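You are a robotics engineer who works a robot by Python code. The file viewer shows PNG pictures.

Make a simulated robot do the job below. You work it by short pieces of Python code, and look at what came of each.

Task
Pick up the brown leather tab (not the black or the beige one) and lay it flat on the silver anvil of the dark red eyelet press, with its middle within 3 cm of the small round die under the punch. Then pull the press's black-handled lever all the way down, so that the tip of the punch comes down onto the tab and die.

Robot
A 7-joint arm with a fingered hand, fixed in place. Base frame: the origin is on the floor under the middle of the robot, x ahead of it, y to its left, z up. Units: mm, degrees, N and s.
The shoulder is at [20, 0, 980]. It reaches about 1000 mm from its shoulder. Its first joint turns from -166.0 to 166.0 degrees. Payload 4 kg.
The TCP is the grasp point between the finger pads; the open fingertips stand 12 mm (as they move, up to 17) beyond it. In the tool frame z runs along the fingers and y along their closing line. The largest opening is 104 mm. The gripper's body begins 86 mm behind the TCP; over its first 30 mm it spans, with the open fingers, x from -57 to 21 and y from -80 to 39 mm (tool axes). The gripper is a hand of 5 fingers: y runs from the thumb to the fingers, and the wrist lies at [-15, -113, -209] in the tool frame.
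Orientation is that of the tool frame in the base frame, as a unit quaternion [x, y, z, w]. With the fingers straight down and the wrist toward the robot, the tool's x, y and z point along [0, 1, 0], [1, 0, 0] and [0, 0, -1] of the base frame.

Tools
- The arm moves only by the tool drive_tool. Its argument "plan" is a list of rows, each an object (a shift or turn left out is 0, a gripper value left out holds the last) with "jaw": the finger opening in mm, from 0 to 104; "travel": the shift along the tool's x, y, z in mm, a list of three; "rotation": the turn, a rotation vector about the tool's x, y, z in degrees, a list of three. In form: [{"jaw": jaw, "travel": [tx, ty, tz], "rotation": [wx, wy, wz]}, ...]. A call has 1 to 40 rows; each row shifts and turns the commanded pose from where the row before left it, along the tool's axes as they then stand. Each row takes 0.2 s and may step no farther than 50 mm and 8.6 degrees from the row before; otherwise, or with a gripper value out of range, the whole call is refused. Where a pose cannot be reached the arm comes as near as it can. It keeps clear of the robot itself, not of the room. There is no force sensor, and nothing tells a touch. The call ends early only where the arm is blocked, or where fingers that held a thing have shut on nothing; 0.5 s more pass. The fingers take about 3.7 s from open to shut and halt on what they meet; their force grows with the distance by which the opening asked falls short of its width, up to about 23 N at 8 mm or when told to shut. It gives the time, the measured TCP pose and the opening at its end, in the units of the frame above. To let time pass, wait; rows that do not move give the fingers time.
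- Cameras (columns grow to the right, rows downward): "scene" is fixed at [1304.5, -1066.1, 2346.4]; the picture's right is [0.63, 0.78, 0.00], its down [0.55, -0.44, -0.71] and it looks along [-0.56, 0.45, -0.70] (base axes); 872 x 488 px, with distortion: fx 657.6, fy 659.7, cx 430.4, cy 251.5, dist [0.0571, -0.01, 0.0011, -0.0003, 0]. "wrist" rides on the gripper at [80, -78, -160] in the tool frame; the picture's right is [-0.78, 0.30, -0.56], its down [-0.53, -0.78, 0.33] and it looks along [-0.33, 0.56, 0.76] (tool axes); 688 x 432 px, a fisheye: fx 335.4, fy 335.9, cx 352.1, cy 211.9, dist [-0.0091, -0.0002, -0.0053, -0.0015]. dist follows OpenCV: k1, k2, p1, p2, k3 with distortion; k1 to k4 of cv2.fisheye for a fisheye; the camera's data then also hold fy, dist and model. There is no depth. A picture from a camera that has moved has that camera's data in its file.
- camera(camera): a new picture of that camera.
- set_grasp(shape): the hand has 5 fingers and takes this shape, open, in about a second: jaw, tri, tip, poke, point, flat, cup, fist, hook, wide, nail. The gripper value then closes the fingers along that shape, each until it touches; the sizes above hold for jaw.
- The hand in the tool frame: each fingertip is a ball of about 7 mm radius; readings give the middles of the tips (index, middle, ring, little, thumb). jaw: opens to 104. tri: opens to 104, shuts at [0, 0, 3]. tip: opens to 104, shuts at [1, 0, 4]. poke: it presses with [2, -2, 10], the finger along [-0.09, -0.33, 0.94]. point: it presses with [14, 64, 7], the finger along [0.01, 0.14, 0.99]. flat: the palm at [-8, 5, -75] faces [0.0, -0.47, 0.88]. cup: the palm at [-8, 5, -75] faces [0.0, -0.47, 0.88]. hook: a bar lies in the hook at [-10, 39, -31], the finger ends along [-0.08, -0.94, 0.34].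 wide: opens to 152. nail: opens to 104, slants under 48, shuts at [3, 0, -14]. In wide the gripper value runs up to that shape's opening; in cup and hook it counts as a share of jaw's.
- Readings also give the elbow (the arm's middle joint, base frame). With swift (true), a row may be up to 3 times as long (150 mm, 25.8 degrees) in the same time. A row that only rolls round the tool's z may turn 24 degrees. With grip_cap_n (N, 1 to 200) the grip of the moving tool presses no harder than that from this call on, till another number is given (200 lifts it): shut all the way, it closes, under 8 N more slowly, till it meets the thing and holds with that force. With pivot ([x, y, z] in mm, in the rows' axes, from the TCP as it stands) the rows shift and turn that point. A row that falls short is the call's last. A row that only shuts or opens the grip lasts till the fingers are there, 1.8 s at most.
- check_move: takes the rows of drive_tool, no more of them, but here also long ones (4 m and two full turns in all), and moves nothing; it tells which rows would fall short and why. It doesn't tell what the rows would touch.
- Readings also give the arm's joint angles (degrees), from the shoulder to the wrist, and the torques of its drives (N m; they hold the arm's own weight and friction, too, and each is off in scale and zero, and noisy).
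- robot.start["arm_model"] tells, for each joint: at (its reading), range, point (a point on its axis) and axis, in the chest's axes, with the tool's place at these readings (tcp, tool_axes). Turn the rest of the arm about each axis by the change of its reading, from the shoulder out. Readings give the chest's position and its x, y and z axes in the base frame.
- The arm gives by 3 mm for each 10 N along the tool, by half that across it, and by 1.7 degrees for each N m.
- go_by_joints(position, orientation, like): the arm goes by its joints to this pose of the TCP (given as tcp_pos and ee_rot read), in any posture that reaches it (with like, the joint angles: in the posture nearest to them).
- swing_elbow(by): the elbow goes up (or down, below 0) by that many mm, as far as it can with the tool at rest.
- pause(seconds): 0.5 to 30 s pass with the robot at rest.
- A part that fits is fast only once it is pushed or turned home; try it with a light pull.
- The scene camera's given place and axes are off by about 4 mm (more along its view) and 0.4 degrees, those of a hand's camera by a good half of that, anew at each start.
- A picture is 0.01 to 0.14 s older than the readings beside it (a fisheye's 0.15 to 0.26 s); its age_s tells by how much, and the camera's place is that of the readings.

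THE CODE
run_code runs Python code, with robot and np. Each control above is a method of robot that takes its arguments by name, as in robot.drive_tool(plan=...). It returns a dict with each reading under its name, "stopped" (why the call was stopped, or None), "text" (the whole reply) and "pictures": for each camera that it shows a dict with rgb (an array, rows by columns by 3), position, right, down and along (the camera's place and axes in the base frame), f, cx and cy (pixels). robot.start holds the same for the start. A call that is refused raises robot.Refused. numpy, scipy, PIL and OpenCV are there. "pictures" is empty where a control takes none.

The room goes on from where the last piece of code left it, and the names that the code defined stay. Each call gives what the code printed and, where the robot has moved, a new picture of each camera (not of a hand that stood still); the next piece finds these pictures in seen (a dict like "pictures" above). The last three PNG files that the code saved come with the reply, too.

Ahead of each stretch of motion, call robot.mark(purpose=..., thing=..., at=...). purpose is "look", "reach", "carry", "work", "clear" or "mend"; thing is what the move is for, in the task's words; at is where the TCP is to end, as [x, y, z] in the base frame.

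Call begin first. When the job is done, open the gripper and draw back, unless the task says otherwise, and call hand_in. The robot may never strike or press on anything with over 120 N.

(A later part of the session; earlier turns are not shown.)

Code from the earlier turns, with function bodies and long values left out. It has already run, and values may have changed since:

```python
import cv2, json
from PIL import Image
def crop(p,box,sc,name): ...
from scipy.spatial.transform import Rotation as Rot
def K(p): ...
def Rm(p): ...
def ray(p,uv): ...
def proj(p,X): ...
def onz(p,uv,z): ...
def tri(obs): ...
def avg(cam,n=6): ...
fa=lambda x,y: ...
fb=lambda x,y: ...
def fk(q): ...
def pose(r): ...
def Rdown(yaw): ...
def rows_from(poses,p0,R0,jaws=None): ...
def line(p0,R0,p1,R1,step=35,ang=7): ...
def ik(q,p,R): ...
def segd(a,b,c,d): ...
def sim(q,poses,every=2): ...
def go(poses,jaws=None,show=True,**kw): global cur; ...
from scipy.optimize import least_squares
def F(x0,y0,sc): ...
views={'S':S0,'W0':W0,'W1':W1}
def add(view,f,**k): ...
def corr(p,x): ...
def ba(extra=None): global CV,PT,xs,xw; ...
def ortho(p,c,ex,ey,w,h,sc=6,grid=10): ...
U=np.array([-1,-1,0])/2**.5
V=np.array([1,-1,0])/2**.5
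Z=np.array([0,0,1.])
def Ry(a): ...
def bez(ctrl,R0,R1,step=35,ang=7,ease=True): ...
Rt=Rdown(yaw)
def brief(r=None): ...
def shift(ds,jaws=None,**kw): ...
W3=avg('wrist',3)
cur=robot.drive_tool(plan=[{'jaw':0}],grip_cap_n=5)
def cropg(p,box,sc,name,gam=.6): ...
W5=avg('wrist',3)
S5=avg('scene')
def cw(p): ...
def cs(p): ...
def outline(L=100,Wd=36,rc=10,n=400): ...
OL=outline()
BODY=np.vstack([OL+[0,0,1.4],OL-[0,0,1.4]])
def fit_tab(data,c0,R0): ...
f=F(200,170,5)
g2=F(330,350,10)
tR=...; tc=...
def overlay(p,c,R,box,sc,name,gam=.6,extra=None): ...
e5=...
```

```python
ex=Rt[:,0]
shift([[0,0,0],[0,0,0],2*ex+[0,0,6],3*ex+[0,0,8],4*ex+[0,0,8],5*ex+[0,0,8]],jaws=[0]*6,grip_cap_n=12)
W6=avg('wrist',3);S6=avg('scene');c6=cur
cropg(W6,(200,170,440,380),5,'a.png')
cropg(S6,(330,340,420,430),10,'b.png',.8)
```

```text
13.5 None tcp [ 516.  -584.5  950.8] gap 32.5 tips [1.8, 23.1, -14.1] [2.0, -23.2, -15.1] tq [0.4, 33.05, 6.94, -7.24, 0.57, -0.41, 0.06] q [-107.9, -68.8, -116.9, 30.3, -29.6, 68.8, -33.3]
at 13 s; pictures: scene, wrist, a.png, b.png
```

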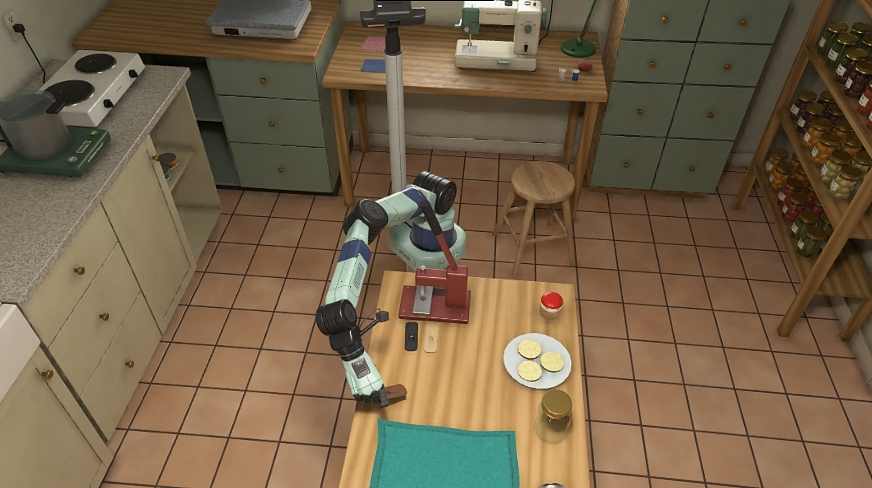

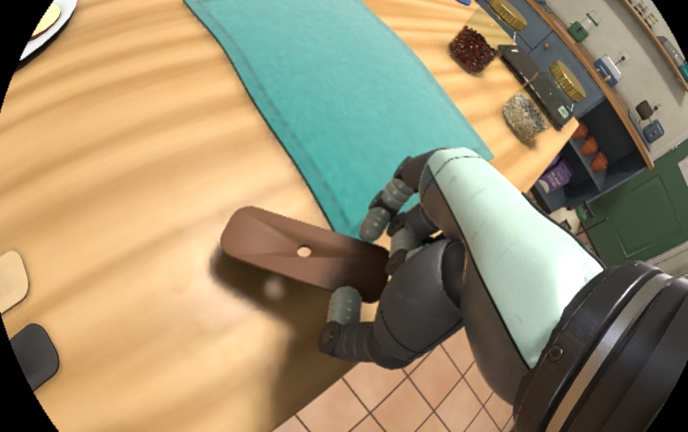

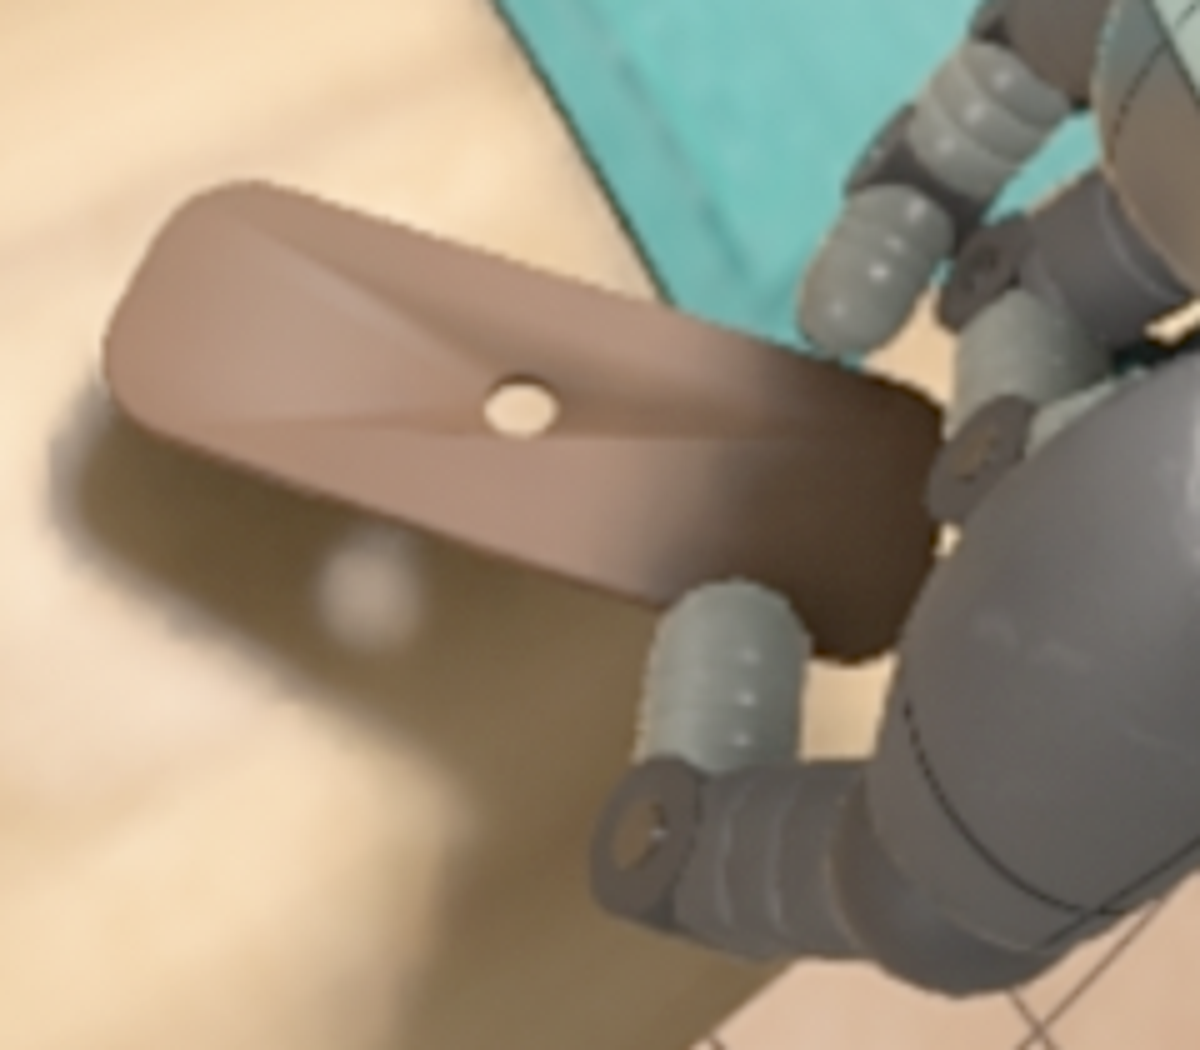

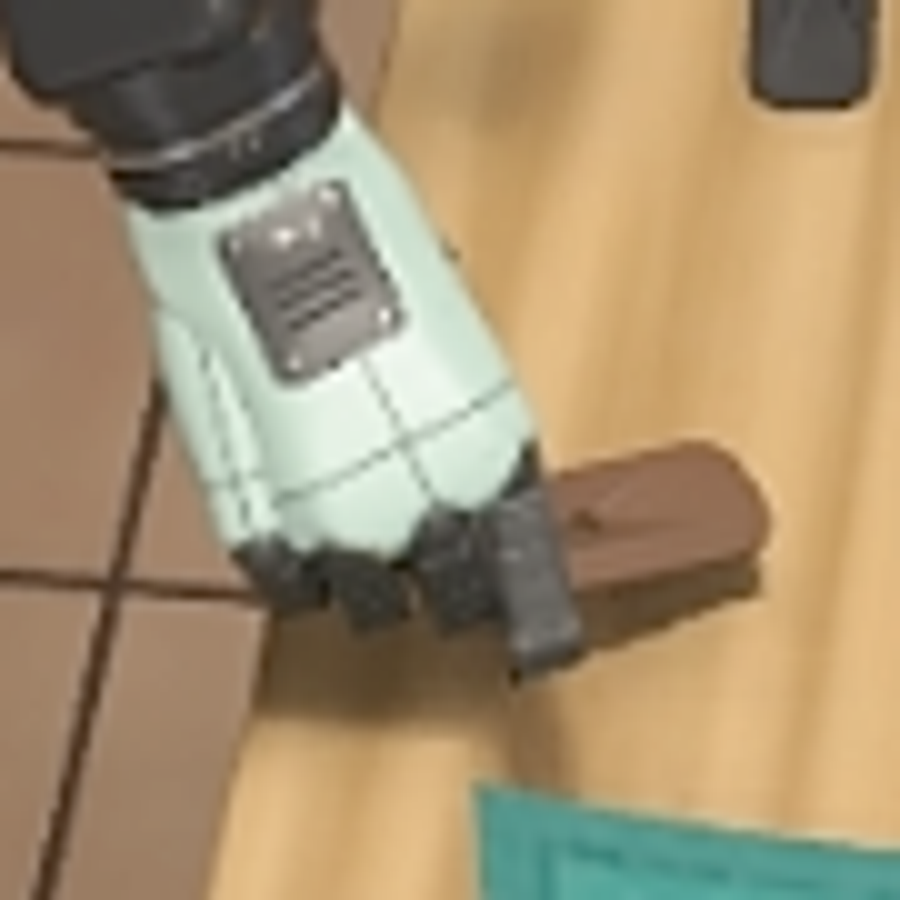

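```python
views['W3']=W3;add('W3',F(200,170,5),brown=(528,393))
ext=lambda x,cv,pt:np.array([(pt['brown'][2]-902.7)/1.5])
ba(ext)
OL=outline(97,34.5,10);BODY=np.vstack([OL+[0,0,1.2],OL-[0,0,1.2]])
g2=F(330,340,10)
e6=[f(*e) for e in [(103,358),(140,258),(248,181),(400,224),(600,286),(720,323),(900,392),(140,427),(300,493),(500,562),(640,603),(850,662)]]
tc,tR=fit_tab([(cw(W6),f(521,409),e6),(cs(S6),g2(586,520),[g2(*e) for e in [(600,461),(700,440),(750,475),(768,530),(660,573)]])],tc+[0,10,30],tR)
p0,R0=pose(cur);tin=(R0.T@(tc-p0),R0.T@tR)
D=PT['die'].copy()
Rp=Rdown(43)@Ry(26)
pp=D+112*V+[0,0,22]-Rp@tin[0]
print(pp,(Rp@tin[1]).round(3).tolist())
P=bez([p0,(p0+pp)/2+[10,10,25],pp],R0,Rp,step=25,ang=6)
q=sim(cur['joint angles'],P+line(pp,Rp,pp-112*V-[0,0,20],Rp))
print(robot.check_move(plan=rows_from(P+line(pp,Rp,pp-112*V-[0,0,20],Rp),p0,R0))['text'])
```

```text
scene [0.76, 0.05, -1.03, 0.08, -0.58, -0.54] wrist [0.19, 0.3, -1.42, -0.03, 0.11, 0.01] 8.56152694470022
black [ 393.4 -383.3  902.2] sd [2.7 2.5 1.5] {'S': 0.3, 'W0': 0.2, 'W1': 0.2}
sFL [ 257.2 -288.9  919.8] sd [2.8 2.6 2. ] {'S': 0.1, 'W0': 0.1, 'W1': 0.1}
sFR [ 321.3 -353.   919.8] sd [2.7 2.5 2. ] {'S': 0.1, 'W0': 0.1, 'W1': 0.1}
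sBR [ 438.3 -236.2  919.8] sd [3.  2.7 2. ] {'S': 0.2, 'W1': 0.1}
ptop [ 324.5 -285.5 1055.7] sd [2.8 2.5 1.8] {'S': 0.1, 'W0': 0.2, 'W1': 0.0}
die [ 324.5 -285.5  927.8] sd [2.8 2.6 2.3] {'S': 0.2, 'W1': 0.1}
aFR [ 345.5 -340.9  927.9] sd [2.8 2.5 2. ] {'S': 0.3, 'W0': 0.3, 'W1': 0.1}
aBR [ 379.8 -306.6  928. ] sd [2.8 2.6 2. ] {'S': 0.6, 'W1': 0.2}
brown [ 519.8 -569.8  902.3] sd [2.4 2.3 1.4] {'S': 0.1, 'W0': 0.7, 'W1': 0.1, 'W2': 0.0, 'W3': 0.0}
ltip [ 327.8 -281.5 1288. ] sd [3.  2.4 1.8] {'S': 0.1, 'W0': 0.1}
cloth [ 546.2 -611.1  904.4] sd [2.4 2.3 1.8] {'S': 0.2, 'W1': 0.0, 'W2': 0.1}
sBL [ 374.4 -171.9  919.8] sd [3.  2.8 2. ] {'W0': 0.1, 'W1': 0.0}
aFL [ 268.2 -264.2  927.8] sd [2.8 2.7 2.1] {'W0': 0.8, 'W1': 0.3}
aBL [ 303.7 -229.5  927.9] sd [2.9 2.7 2. ] {'W0': 0.3, 'W1': 0.2}
z1 [ 638.8 -163.8  907.5] sd [4.8 3.1 3.9] {'W0': 0.1, 'W1': 0.0}
z2 [ 691.  -214.8  906.9] sd [5.4 3.  4.2] {'W0': 0.0, 'W1': 0.0}
rms 0.75 centre [ 524.  -557.1  948.3] droop 16.9 roll 4.7 far end [ 532.4 -510.   933.9] near end [ 515.7 -604.3  962.8] y heading -8.6
 in tool [27.8  1.7  6.8] [ -4.9 -25.5  -3.9] tips in tab [array([-33.4,  20.5,  -5.6]), array([-31.5, -25.5, -11.1])]
[ 421.5 -386.3  943.7] [[-0.715, 0.696, 0.064], [0.699, 0.711, 0.075], [0.007, 0.098, -0.995]]
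[ 512.4 -574.2  952.7] [-107.1  -68.5 -115.9   31.6  -28.8   70.4  -35. ] 0.0 elb [ 123.9 -337.9 1119.5] d up/fore/hand/cam [242, 216, 344, 274]
[ 496.8 -533.   958.3] [-105.2  -67.9 -112.8   34.9  -26.3   77.8  -41.3] 0.0 elb [ 112.4 -339.8 1122.7] d up/fore/hand/cam [252, 219, 335, 249]
[ 479.3 -492.2  960. ] [-103.6  -67.8 -110.2   38.6  -24.2   84.8  -46.8] 0.0 elb [ 102.9 -341.9 1123.7] d up/fore/hand/cam [261, 221, 299, 228]
[ 459.7 -452.4  957.7] [-102.2  -67.9 -108.1   42.9  -22.5   91.1  -51.7] 0.0 elb [  94.5 -344.2 1122.8] d up/fore/hand/cam [270, 222, 260, 211]
[ 438.5 -414.   951.3] [-100.9  -68.4 -106.4   48.   -21.3   96.6  -56.4] 0.0 elb [  86.9 -346.9 1119.8] d up/fore/hand/cam [278, 220, 224, 196]
[ 421.5 -386.3  943.7] [-100.1  -69.  -105.4   52.2  -20.7  100.3  -59.8] 0.0 elb [  82.  -349.3 1116.3] d up/fore/hand/cam [284, 218, 202, 187]
[ 381.9 -346.7  933.7] [ -90.6  -66.  -103.4   69.   -19.1   92.8  -58.1] 0.0 elb [  23.7 -347.1 1134.6] d up/fore/hand/cam [330, 218, 173, 154]
[ 342.3 -307.1  923.7] [ -82.3  -63.5 -101.2   82.7  -18.    86.9  -57.4] 0.0 elb [ -25.4 -337.1 1149.4] d up/fore/hand/cam [366, 207, 154, 136]
every row is in reach
fingertips at the last pose, as now bent (base frame): [[364.0, -295.0, 938.0], [365.0, -334.0, 973.0], [375.0, -348.0, 972.0], [383.0, -359.0, 971.0], [330.0, -327.0, 939.0]]
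at 13 s; pictures: scene, wrist
```

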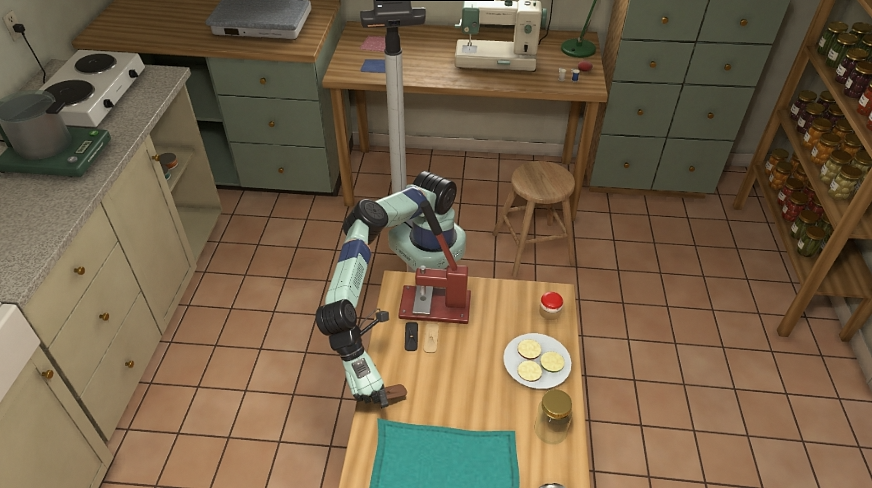

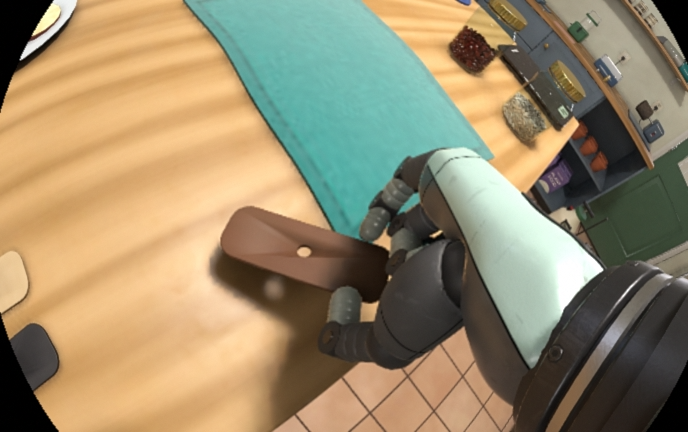

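```python
Rp=Rdown(42.5)@Ry(25)
pp=D+112*V+[0,0,22]-Rp@tin[0]
robot.mark(purpose='carry',thing='brown leather tab',at=[343,-307,924])
go(bez([p0,(p0+pp)/2+[10,10,25],pp],R0,Rp,step=25,ang=6))
W7=avg('wrist',4);S7=avg('scene');c7=cur
cropg(W7,(0,20,420,380),3,'a.png',.8)
cropg(S7,(370,265,470,375),10,'b.png',.8)
```

```text
clock: 16.2
tcp_pos: [424.1, -388.7, 945.2]
ee_rot: [0.39, 0.895, 0.085, -0.2]
finger_gap: 32.5
shape: nail
fingertips: [[1.8, 23.1, -14.1], [-8.5, -2.5, -57.9], [-25.3, -3.3, -65.2], [-36.9, -5.8, -69.9], [2.0, -23.2, -15.1]]
joint angles: [-100.1, -68.1, -106.6, 52.4, -19.8, 99.5, -60.6]
joint torques: [0.85, 28.6, 9.32, -5.4, 0.98, 0.14, -0.01]
elbow: [81.3, -348.5, 1123.4]
joints allow a turn about the tool's z of: [180.0, -20.0]
chest position: [-0.5, 0.2, 980.3]
chest axes: [[1.0, 0.0, 0.0], [0.0, 1.0, 0.0], [0.0, 0.0, 1.0]]
at 16 s; pictures: scene, wrist, a.png, b.png
```

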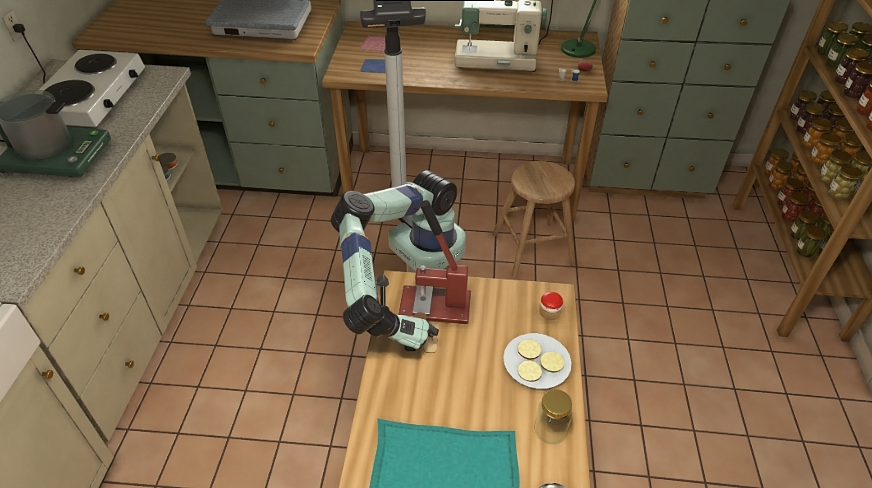

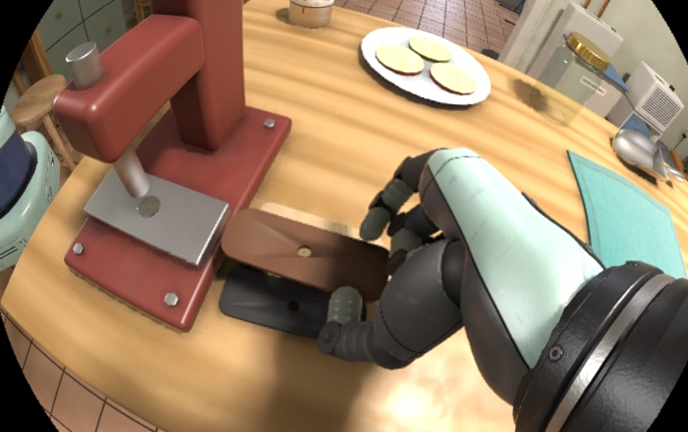

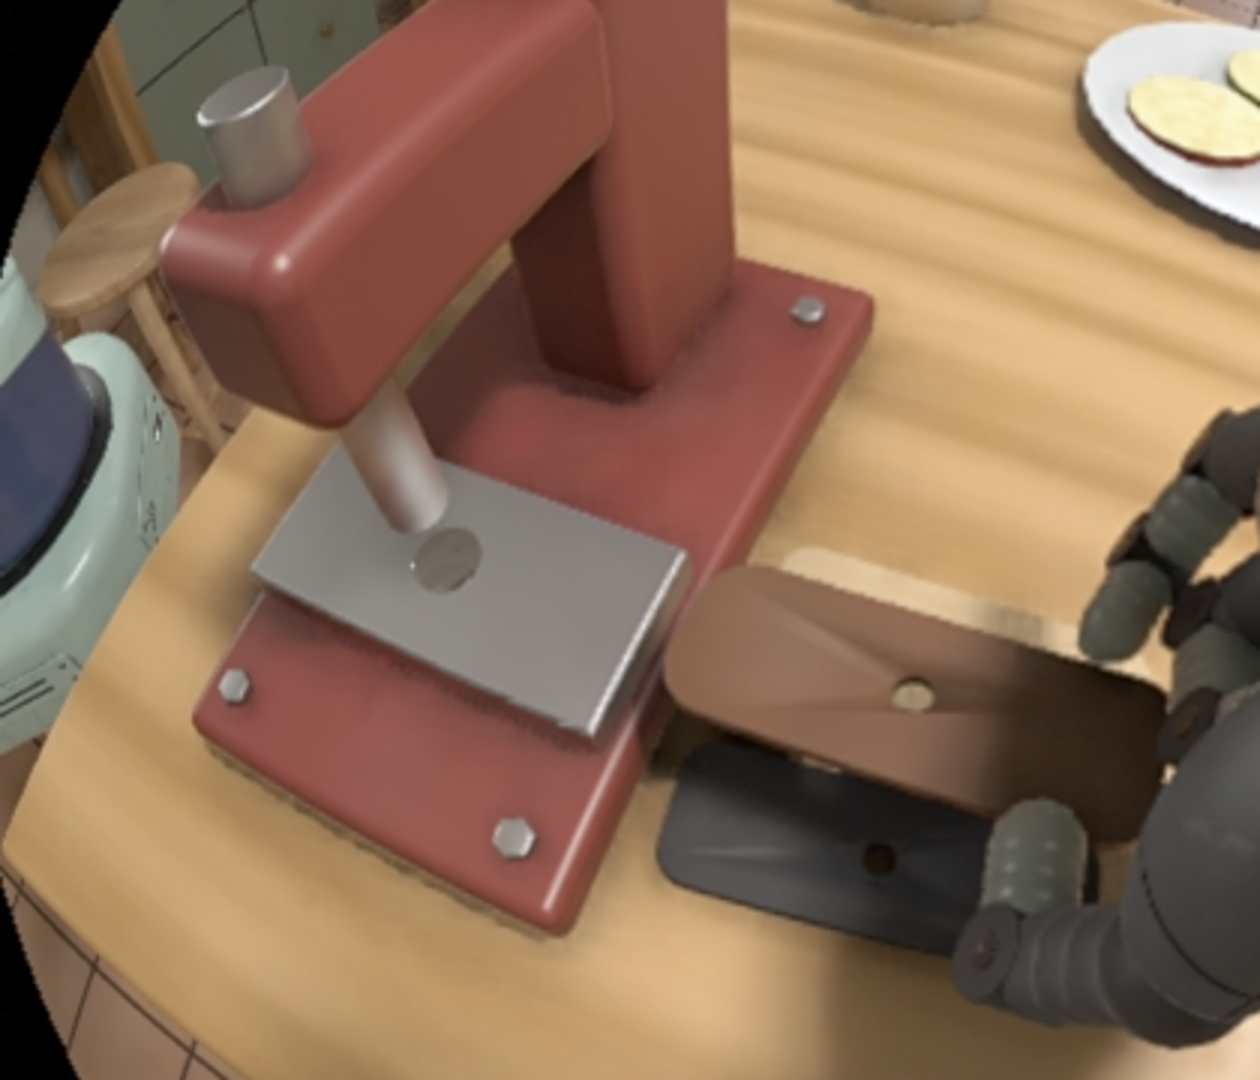

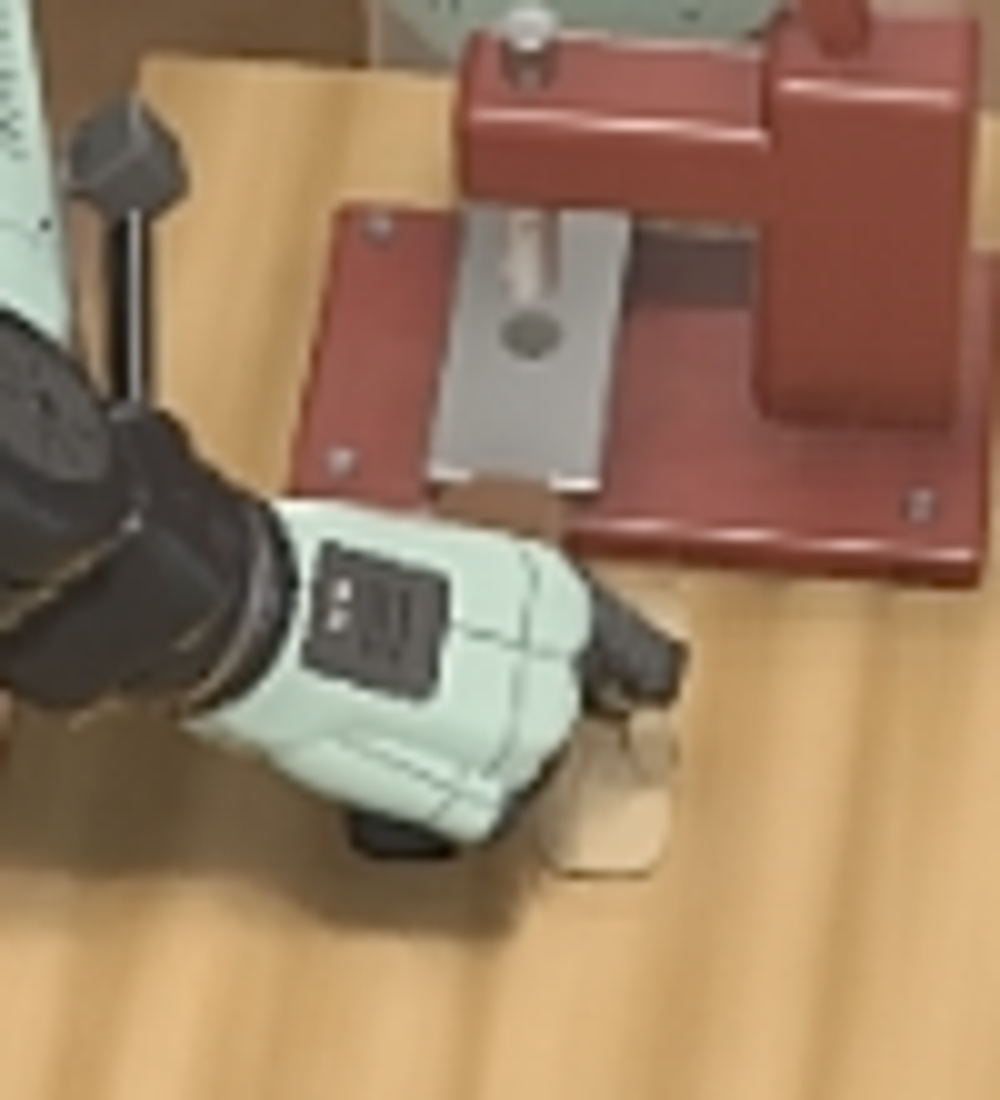

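```python
views['W7']=W7;f7=F(0,20,3)
add('W7',f7,sFL=(234,685),sFR=(514,836),sBR=(808,310),die=(447,560),aFR=(594,737),aBR=(685,551),aFL=(253,571),ptop=(243,96),black=(879,860))
ba(ext);D=PT['die'].copy()
e7=[f7(*e) for e in [(664,665),(688,602),(750,565),(860,598),(1000,640),(1140,685),(690,708),(800,752),(950,804),(1115,843)]]
g7=F(370,265,10)
tc,tR=fit_tab([(CV['W7'],f7(913,694),e7),(cs(S7),None,[g7(*e) for e in [(500,477),(562,520),(441,505),(550,488),(453,484)]])],D+112*V+[0,0,22],Rdown(45))
L=lambda X:np.array([(X-D)@U,(X-D)@V,(X-D)@Z])
print('tab u,v,h centre',L(tc),'far',L(tc+49*tR[:,0]),'near',L(tc-49*tR[:,0]))
circ=lambda c,r:np.array([c+r*(np.cos(a)*U+np.sin(a)*V) for a in np.linspace(0,6.28,24)])
overlay(CV['W7'],tc,tR,(70,130,410,330),4,'a.png',.8,np.vstack([circ(D+[0,0,20],7),circ(D,8.5)]))
Image.fromarray(np.hstack([ortho(CV[v],D+[0,0,25],e,-Z,40,80,10) for v,e in (('S',-U),('W1',V),('W7',(-U*.86+V*.51)))])).save('b.png')
```

```text
scene [1.02, 0.39, -0.81, 0.06, -0.48, -0.44] wrist [1.25, 1.64, -0.03, -0.02, 0.05, 0.04] 14.303270598332851
black [ 392.8 -385.7  902.7] sd [1.1 1.1 1.4] {'S': 0.2, 'W0': 0.3, 'W1': 0.4, 'W7': 0.1}
sFL [ 256.2 -291.8  921.6] sd [1.2 1.  1.5] {'S': 0.2, 'W0': 0.1, 'W1': 0.2, 'W7': 0.2}
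sFR [ 320.2 -355.4  921.6] sd [1.1 1.  1.5] {'S': 0.3, 'W0': 0.1, 'W1': 0.1, 'W7': 0.0}
sBR [ 436.2 -238.8  921.6] sd [1.3 1.2 1.5] {'S': 0.3, 'W1': 0.3, 'W7': 0.2}
ptop [ 323.5 -288.1 1056.3] sd [1.2 1.  1.5] {'S': 0.2, 'W0': 0.2, 'W1': 0.1, 'W7': 0.1}
die [ 323.3 -288.2  929.9] sd [1.2 1.  1.6] {'S': 0.2, 'W1': 0.3, 'W7': 0.2}
aFR [ 345.1 -343.8  928.1] sd [1.1 1.1 1.6] {'S': 0.7, 'W0': 0.2, 'W1': 0.7, 'W7': 0.3}
aBR [ 378.7 -308.6  928.4] sd [1.1 1.1 1.6] {'S': 0.7, 'W1': 0.5, 'W7': 0.1}
brown [ 518.9 -571.5  902.8] sd [1.2 1.1 1.4] {'S': 0.1, 'W0': 0.9, 'W1': 0.1, 'W2': 0.0, 'W3': 0.1}
ltip [ 326.2 -283.7 1288.4] sd [1.7 1.2 1.7] {'S': 0.2, 'W0': 0.1}
cloth [ 545.2 -612.6  904.7] sd [1.3 1.3 1.8] {'S': 0.2, 'W1': 0.1, 'W2': 0.1}
sBL [ 372.9 -175.3  921.6] sd [1.5 1.2 1.6] {'W0': 0.1, 'W1': 0.1}
aFL [ 268.  -266.3  928.1] sd [1.2 1.1 1.6] {'W0': 0.5, 'W1': 0.6, 'W7': 0.3}
aBL [ 303.2 -232.1  928.2] sd [1.3 1.1 1.6] {'W0': 0.3, 'W1': 0.2}
z1 [ 636.6 -166.8  908.6] sd [3.9 1.9 3.7] {'W0': 0.0, 'W1': 0.0}
z2 [ 688.5 -217.6  908.1] sd [4.7 1.8 4. ] {'W0': 0.1, 'W1': 0.1}
rms 0.96 centre [ 405.9 -371.2  949.5] droop 3.2 roll -2.1 far end [ 371.  -335.5  946.7] near end [ 440.8 -406.9  952.3] y heading 44.3
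 in tool [24.7 -1.4  6.8] [  2.1 -28.3  -0.9] tips in tab [array([-30.6,  23.5,  -8.3]), array([-29.8, -22.8,  -7.8])]
tab u,v,h centre [  0.4 117.1  19.6] far [-0.2 68.2 16.9] near [  0.9 166.   22.3]
at 16 s; pictures: a.png, b.png
```

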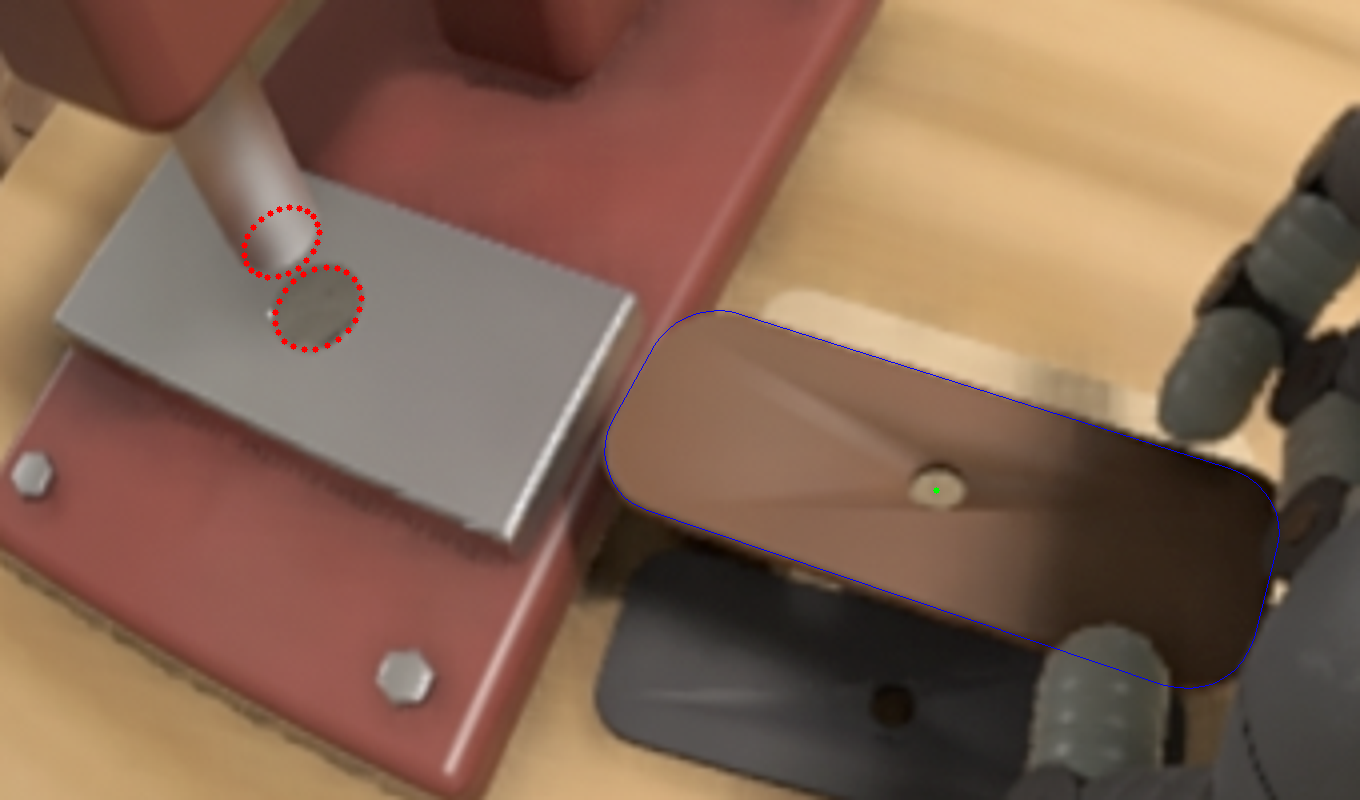

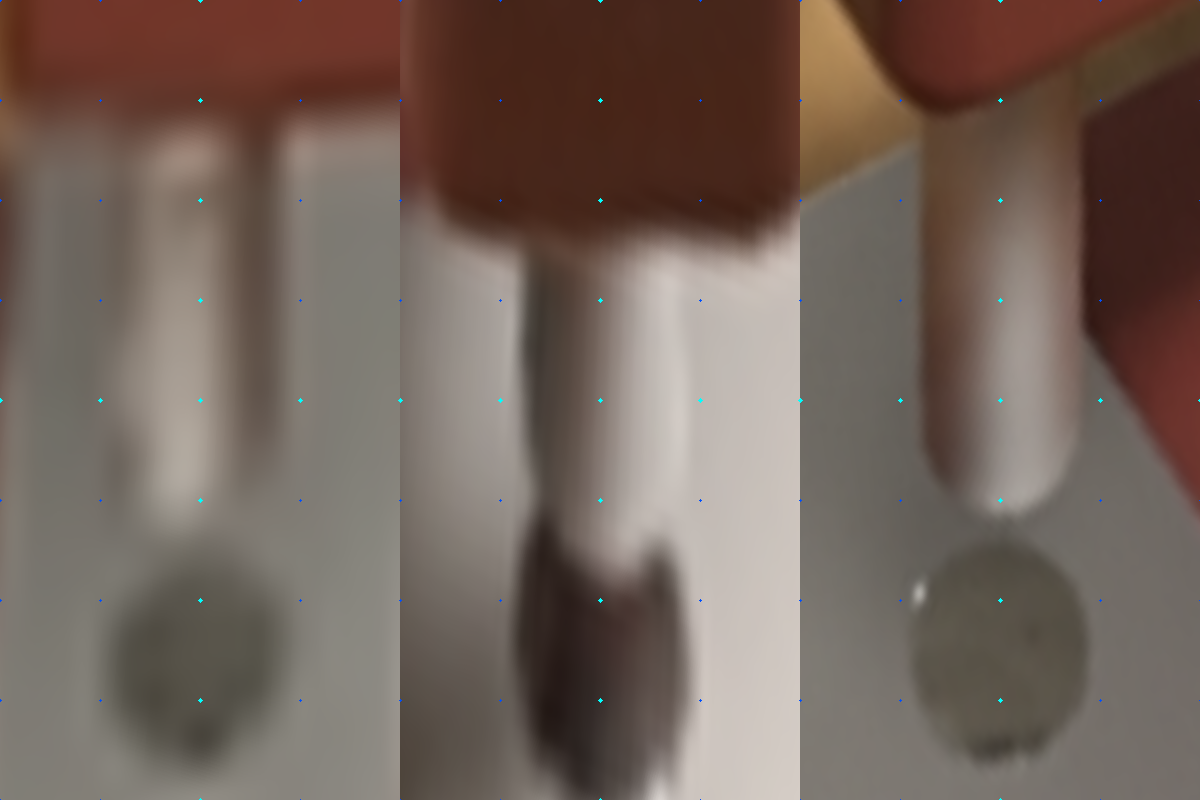

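```python
p0,R0=pose(cur);tin=(R0.T@(tc-p0),R0.T@tR)
robot.mark(purpose='carry',thing='brown leather tab',at=[float(x) for x in p0-117*V-[0,0,21]])
shift([-10*V-3*Z,-17*V-5*Z,-18*V-3*Z,-18*V-1*Z,-18*V,-16*V,-12*V,-6*V])
W8=avg('wrist',4);S8=avg('scene');c8=cur
cropg(W8,(130,100,430,380),4,'a.png',.8)
cropg(S8,(370,245,470,355),10,'b.png',.8)
p0,R0=pose(cur);print(L(p0+R0@tin[0]),cur['elbow'])
```

```text
18.4 None tcp [ 341.9 -305.2  933.3] gap 32.6 tips [1.8, 23.1, -14.1] [2.0, -23.2, -15.1] tq [1.3, 22.99, 11.62, -5.48, 1.01, 0.14, 0.0] q [-82.0, -61.4, -101.6, 83.1, -16.4, 86.4, -58.0]
[-0.6 -0.1  7.7] [-26.3, -330.1, 1161.6]
at 18 s; pictures: scene, wrist, a.png, b.png
```

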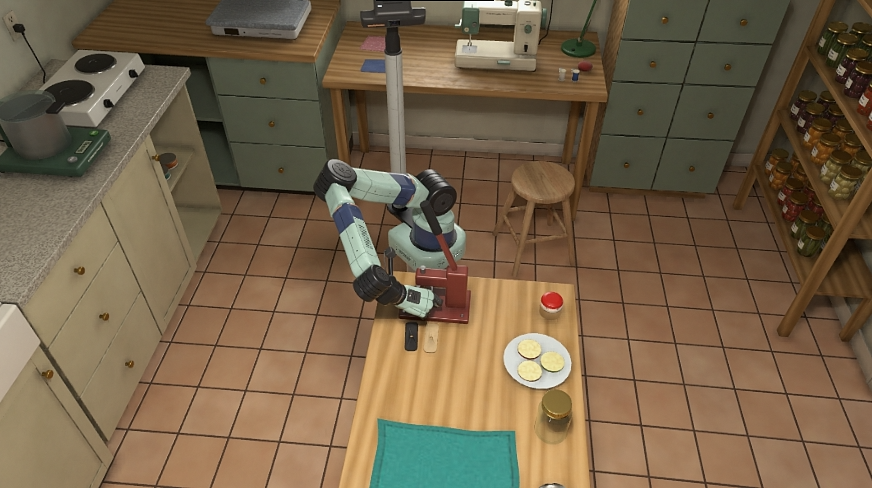

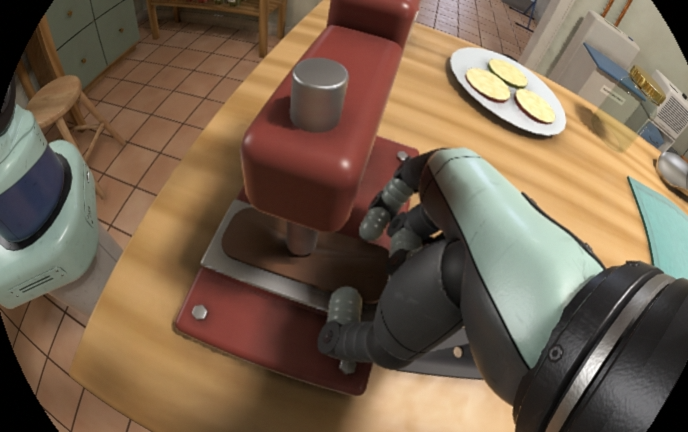

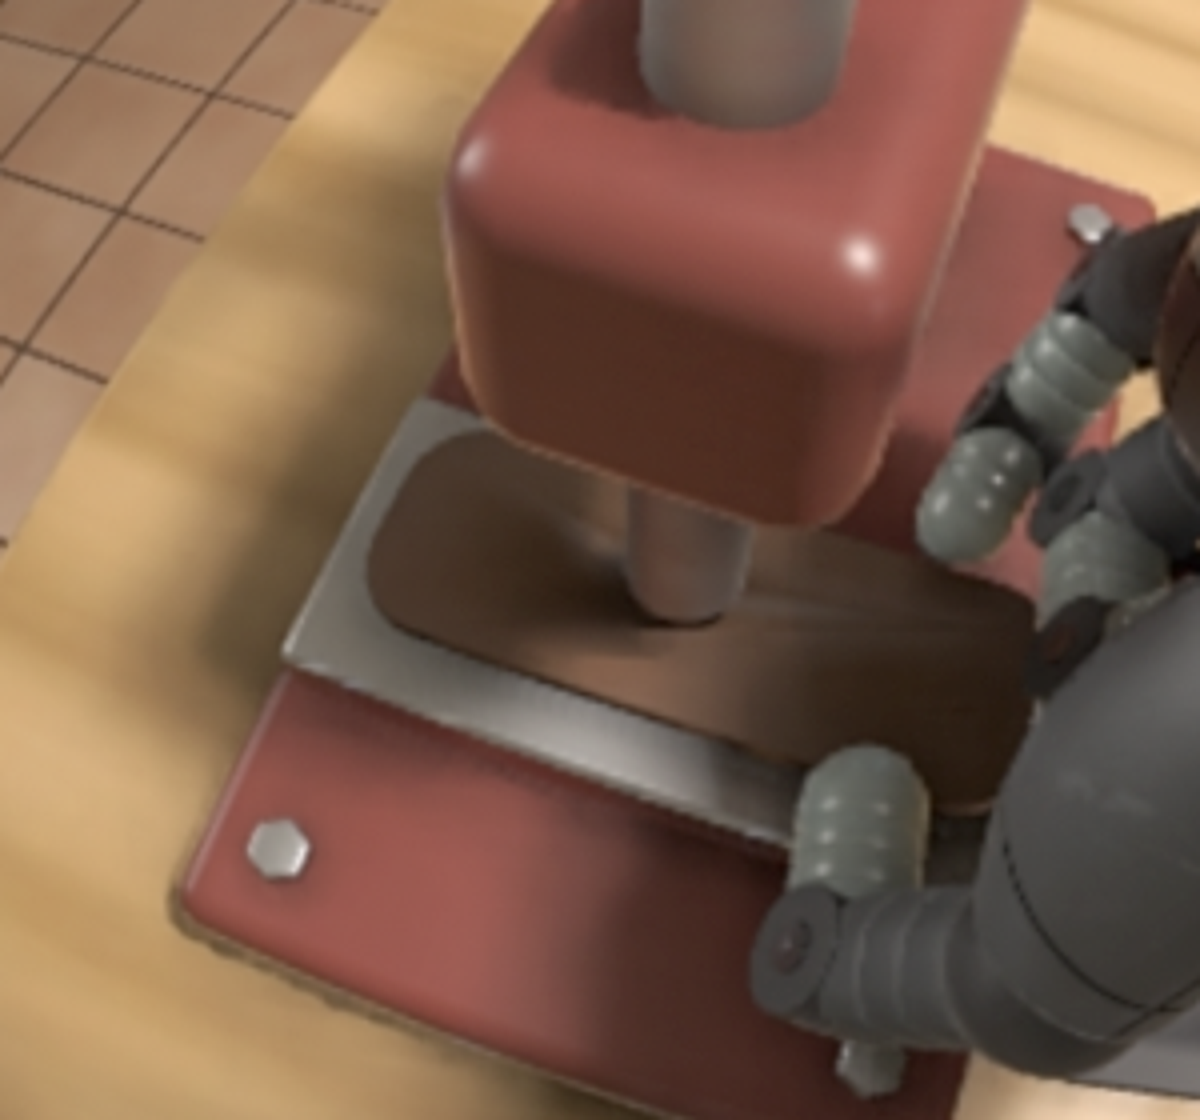

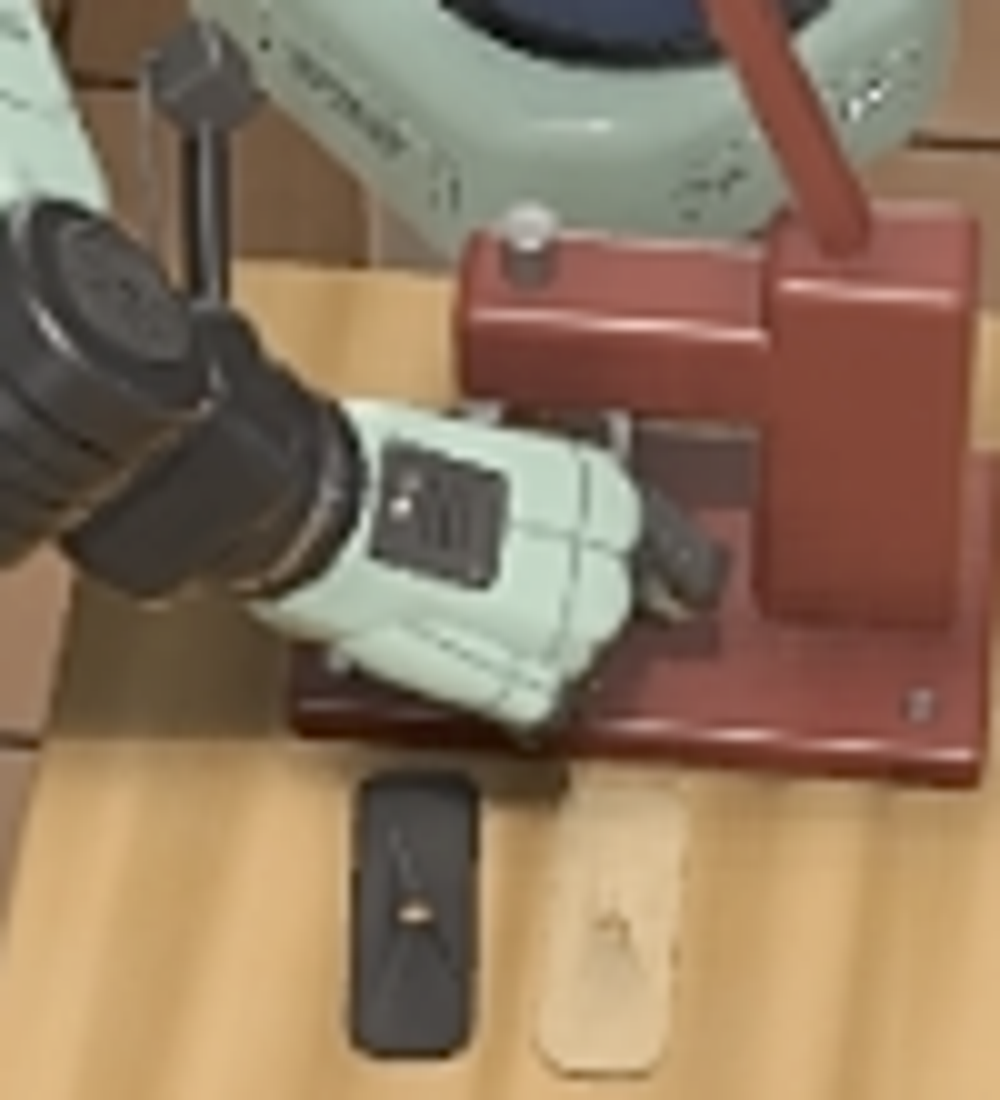

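```python
shift([-5*Z,-3.5*Z])
W9=avg('wrist',4);c9=cur
cropg(W9,(130,100,430,380),4,'a.png',.8)
p0,R0=pose(cur);print(L(p0+R0@tin[0]))
```

```text
19.2 None tcp [ 342.4 -305.8  926.6] gap 32.4 tips [1.8, 23.1, -14.1] [2.0, -23.2, -15.1] tq [0.64, 21.42, 10.45, -5.15, 0.47, -0.17, -0.17] q [-82.0, -62.0, -102.0, 83.5, -16.8, 85.8, -58.3]
[-0.6  0.7  1. ]
at 19 s; pictures: scene, wrist, a.png
```

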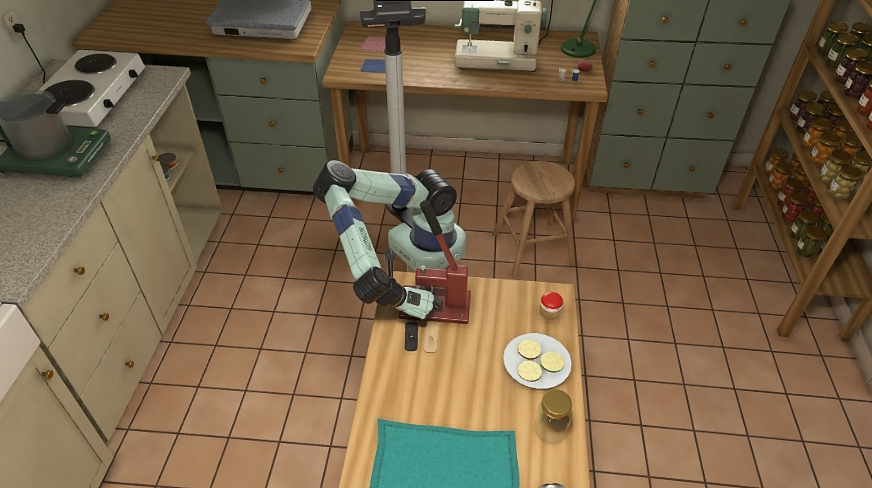

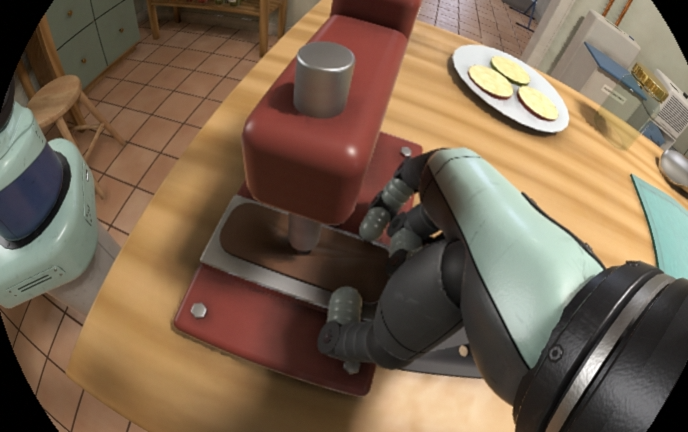

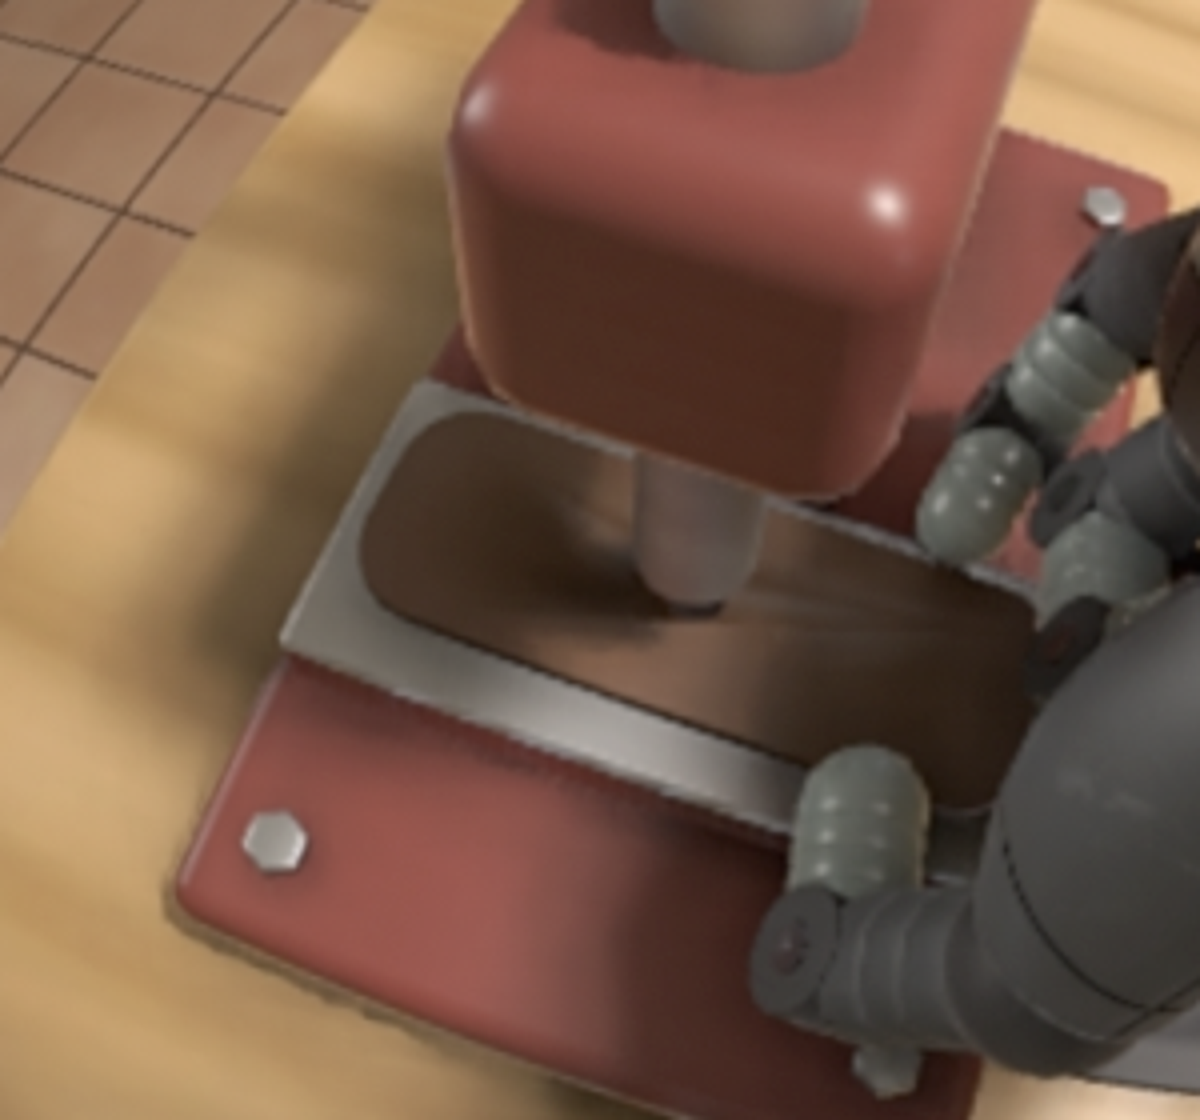

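```python
p0,R0=pose(cur)
robot.mark(purpose='clear',thing='brown leather tab',at=[float(x) for x in p0+12*V+26*Z])
cur=robot.drive_tool(plan=[{'jaw':46}]);brief()
Wa=avg('wrist',2);cropg(Wa,(130,100,430,380),4,'a.png',.8)
if cur['finger_gap']>42:
    shift([5*Z,9*Z+3*V,12*Z+9*V])
W10=avg('wrist',4);c10=cur
cropg(W10,(130,100,430,380),4,'b.png',.8)
```

```text
20.7 None tcp [ 341.8 -306.   925.3] gap 46.2 tips [1.2, 29.3, -13.1] [0.2, -31.2, -15.2] tq [0.81, 22.16, 11.1, -5.16, 0.88, -0.02, -0.07] q [-82.0, -62.0, -102.1, 83.6, -16.9, 85.7, -58.3]
21.8 None tcp [ 348.9 -312.6  951.1] gap 46.2 tips [1.2, 29.3, -13.1] [0.2, -31.2, -15.2] tq [-0.03, 23.41, 11.21, -6.1, 0.93, 0.1, 0.02] q [-83.5, -61.0, -101.1, 79.8, -15.9, 88.9, -57.3]
at 22 s; pictures: scene, wrist, a.png, b.png
```

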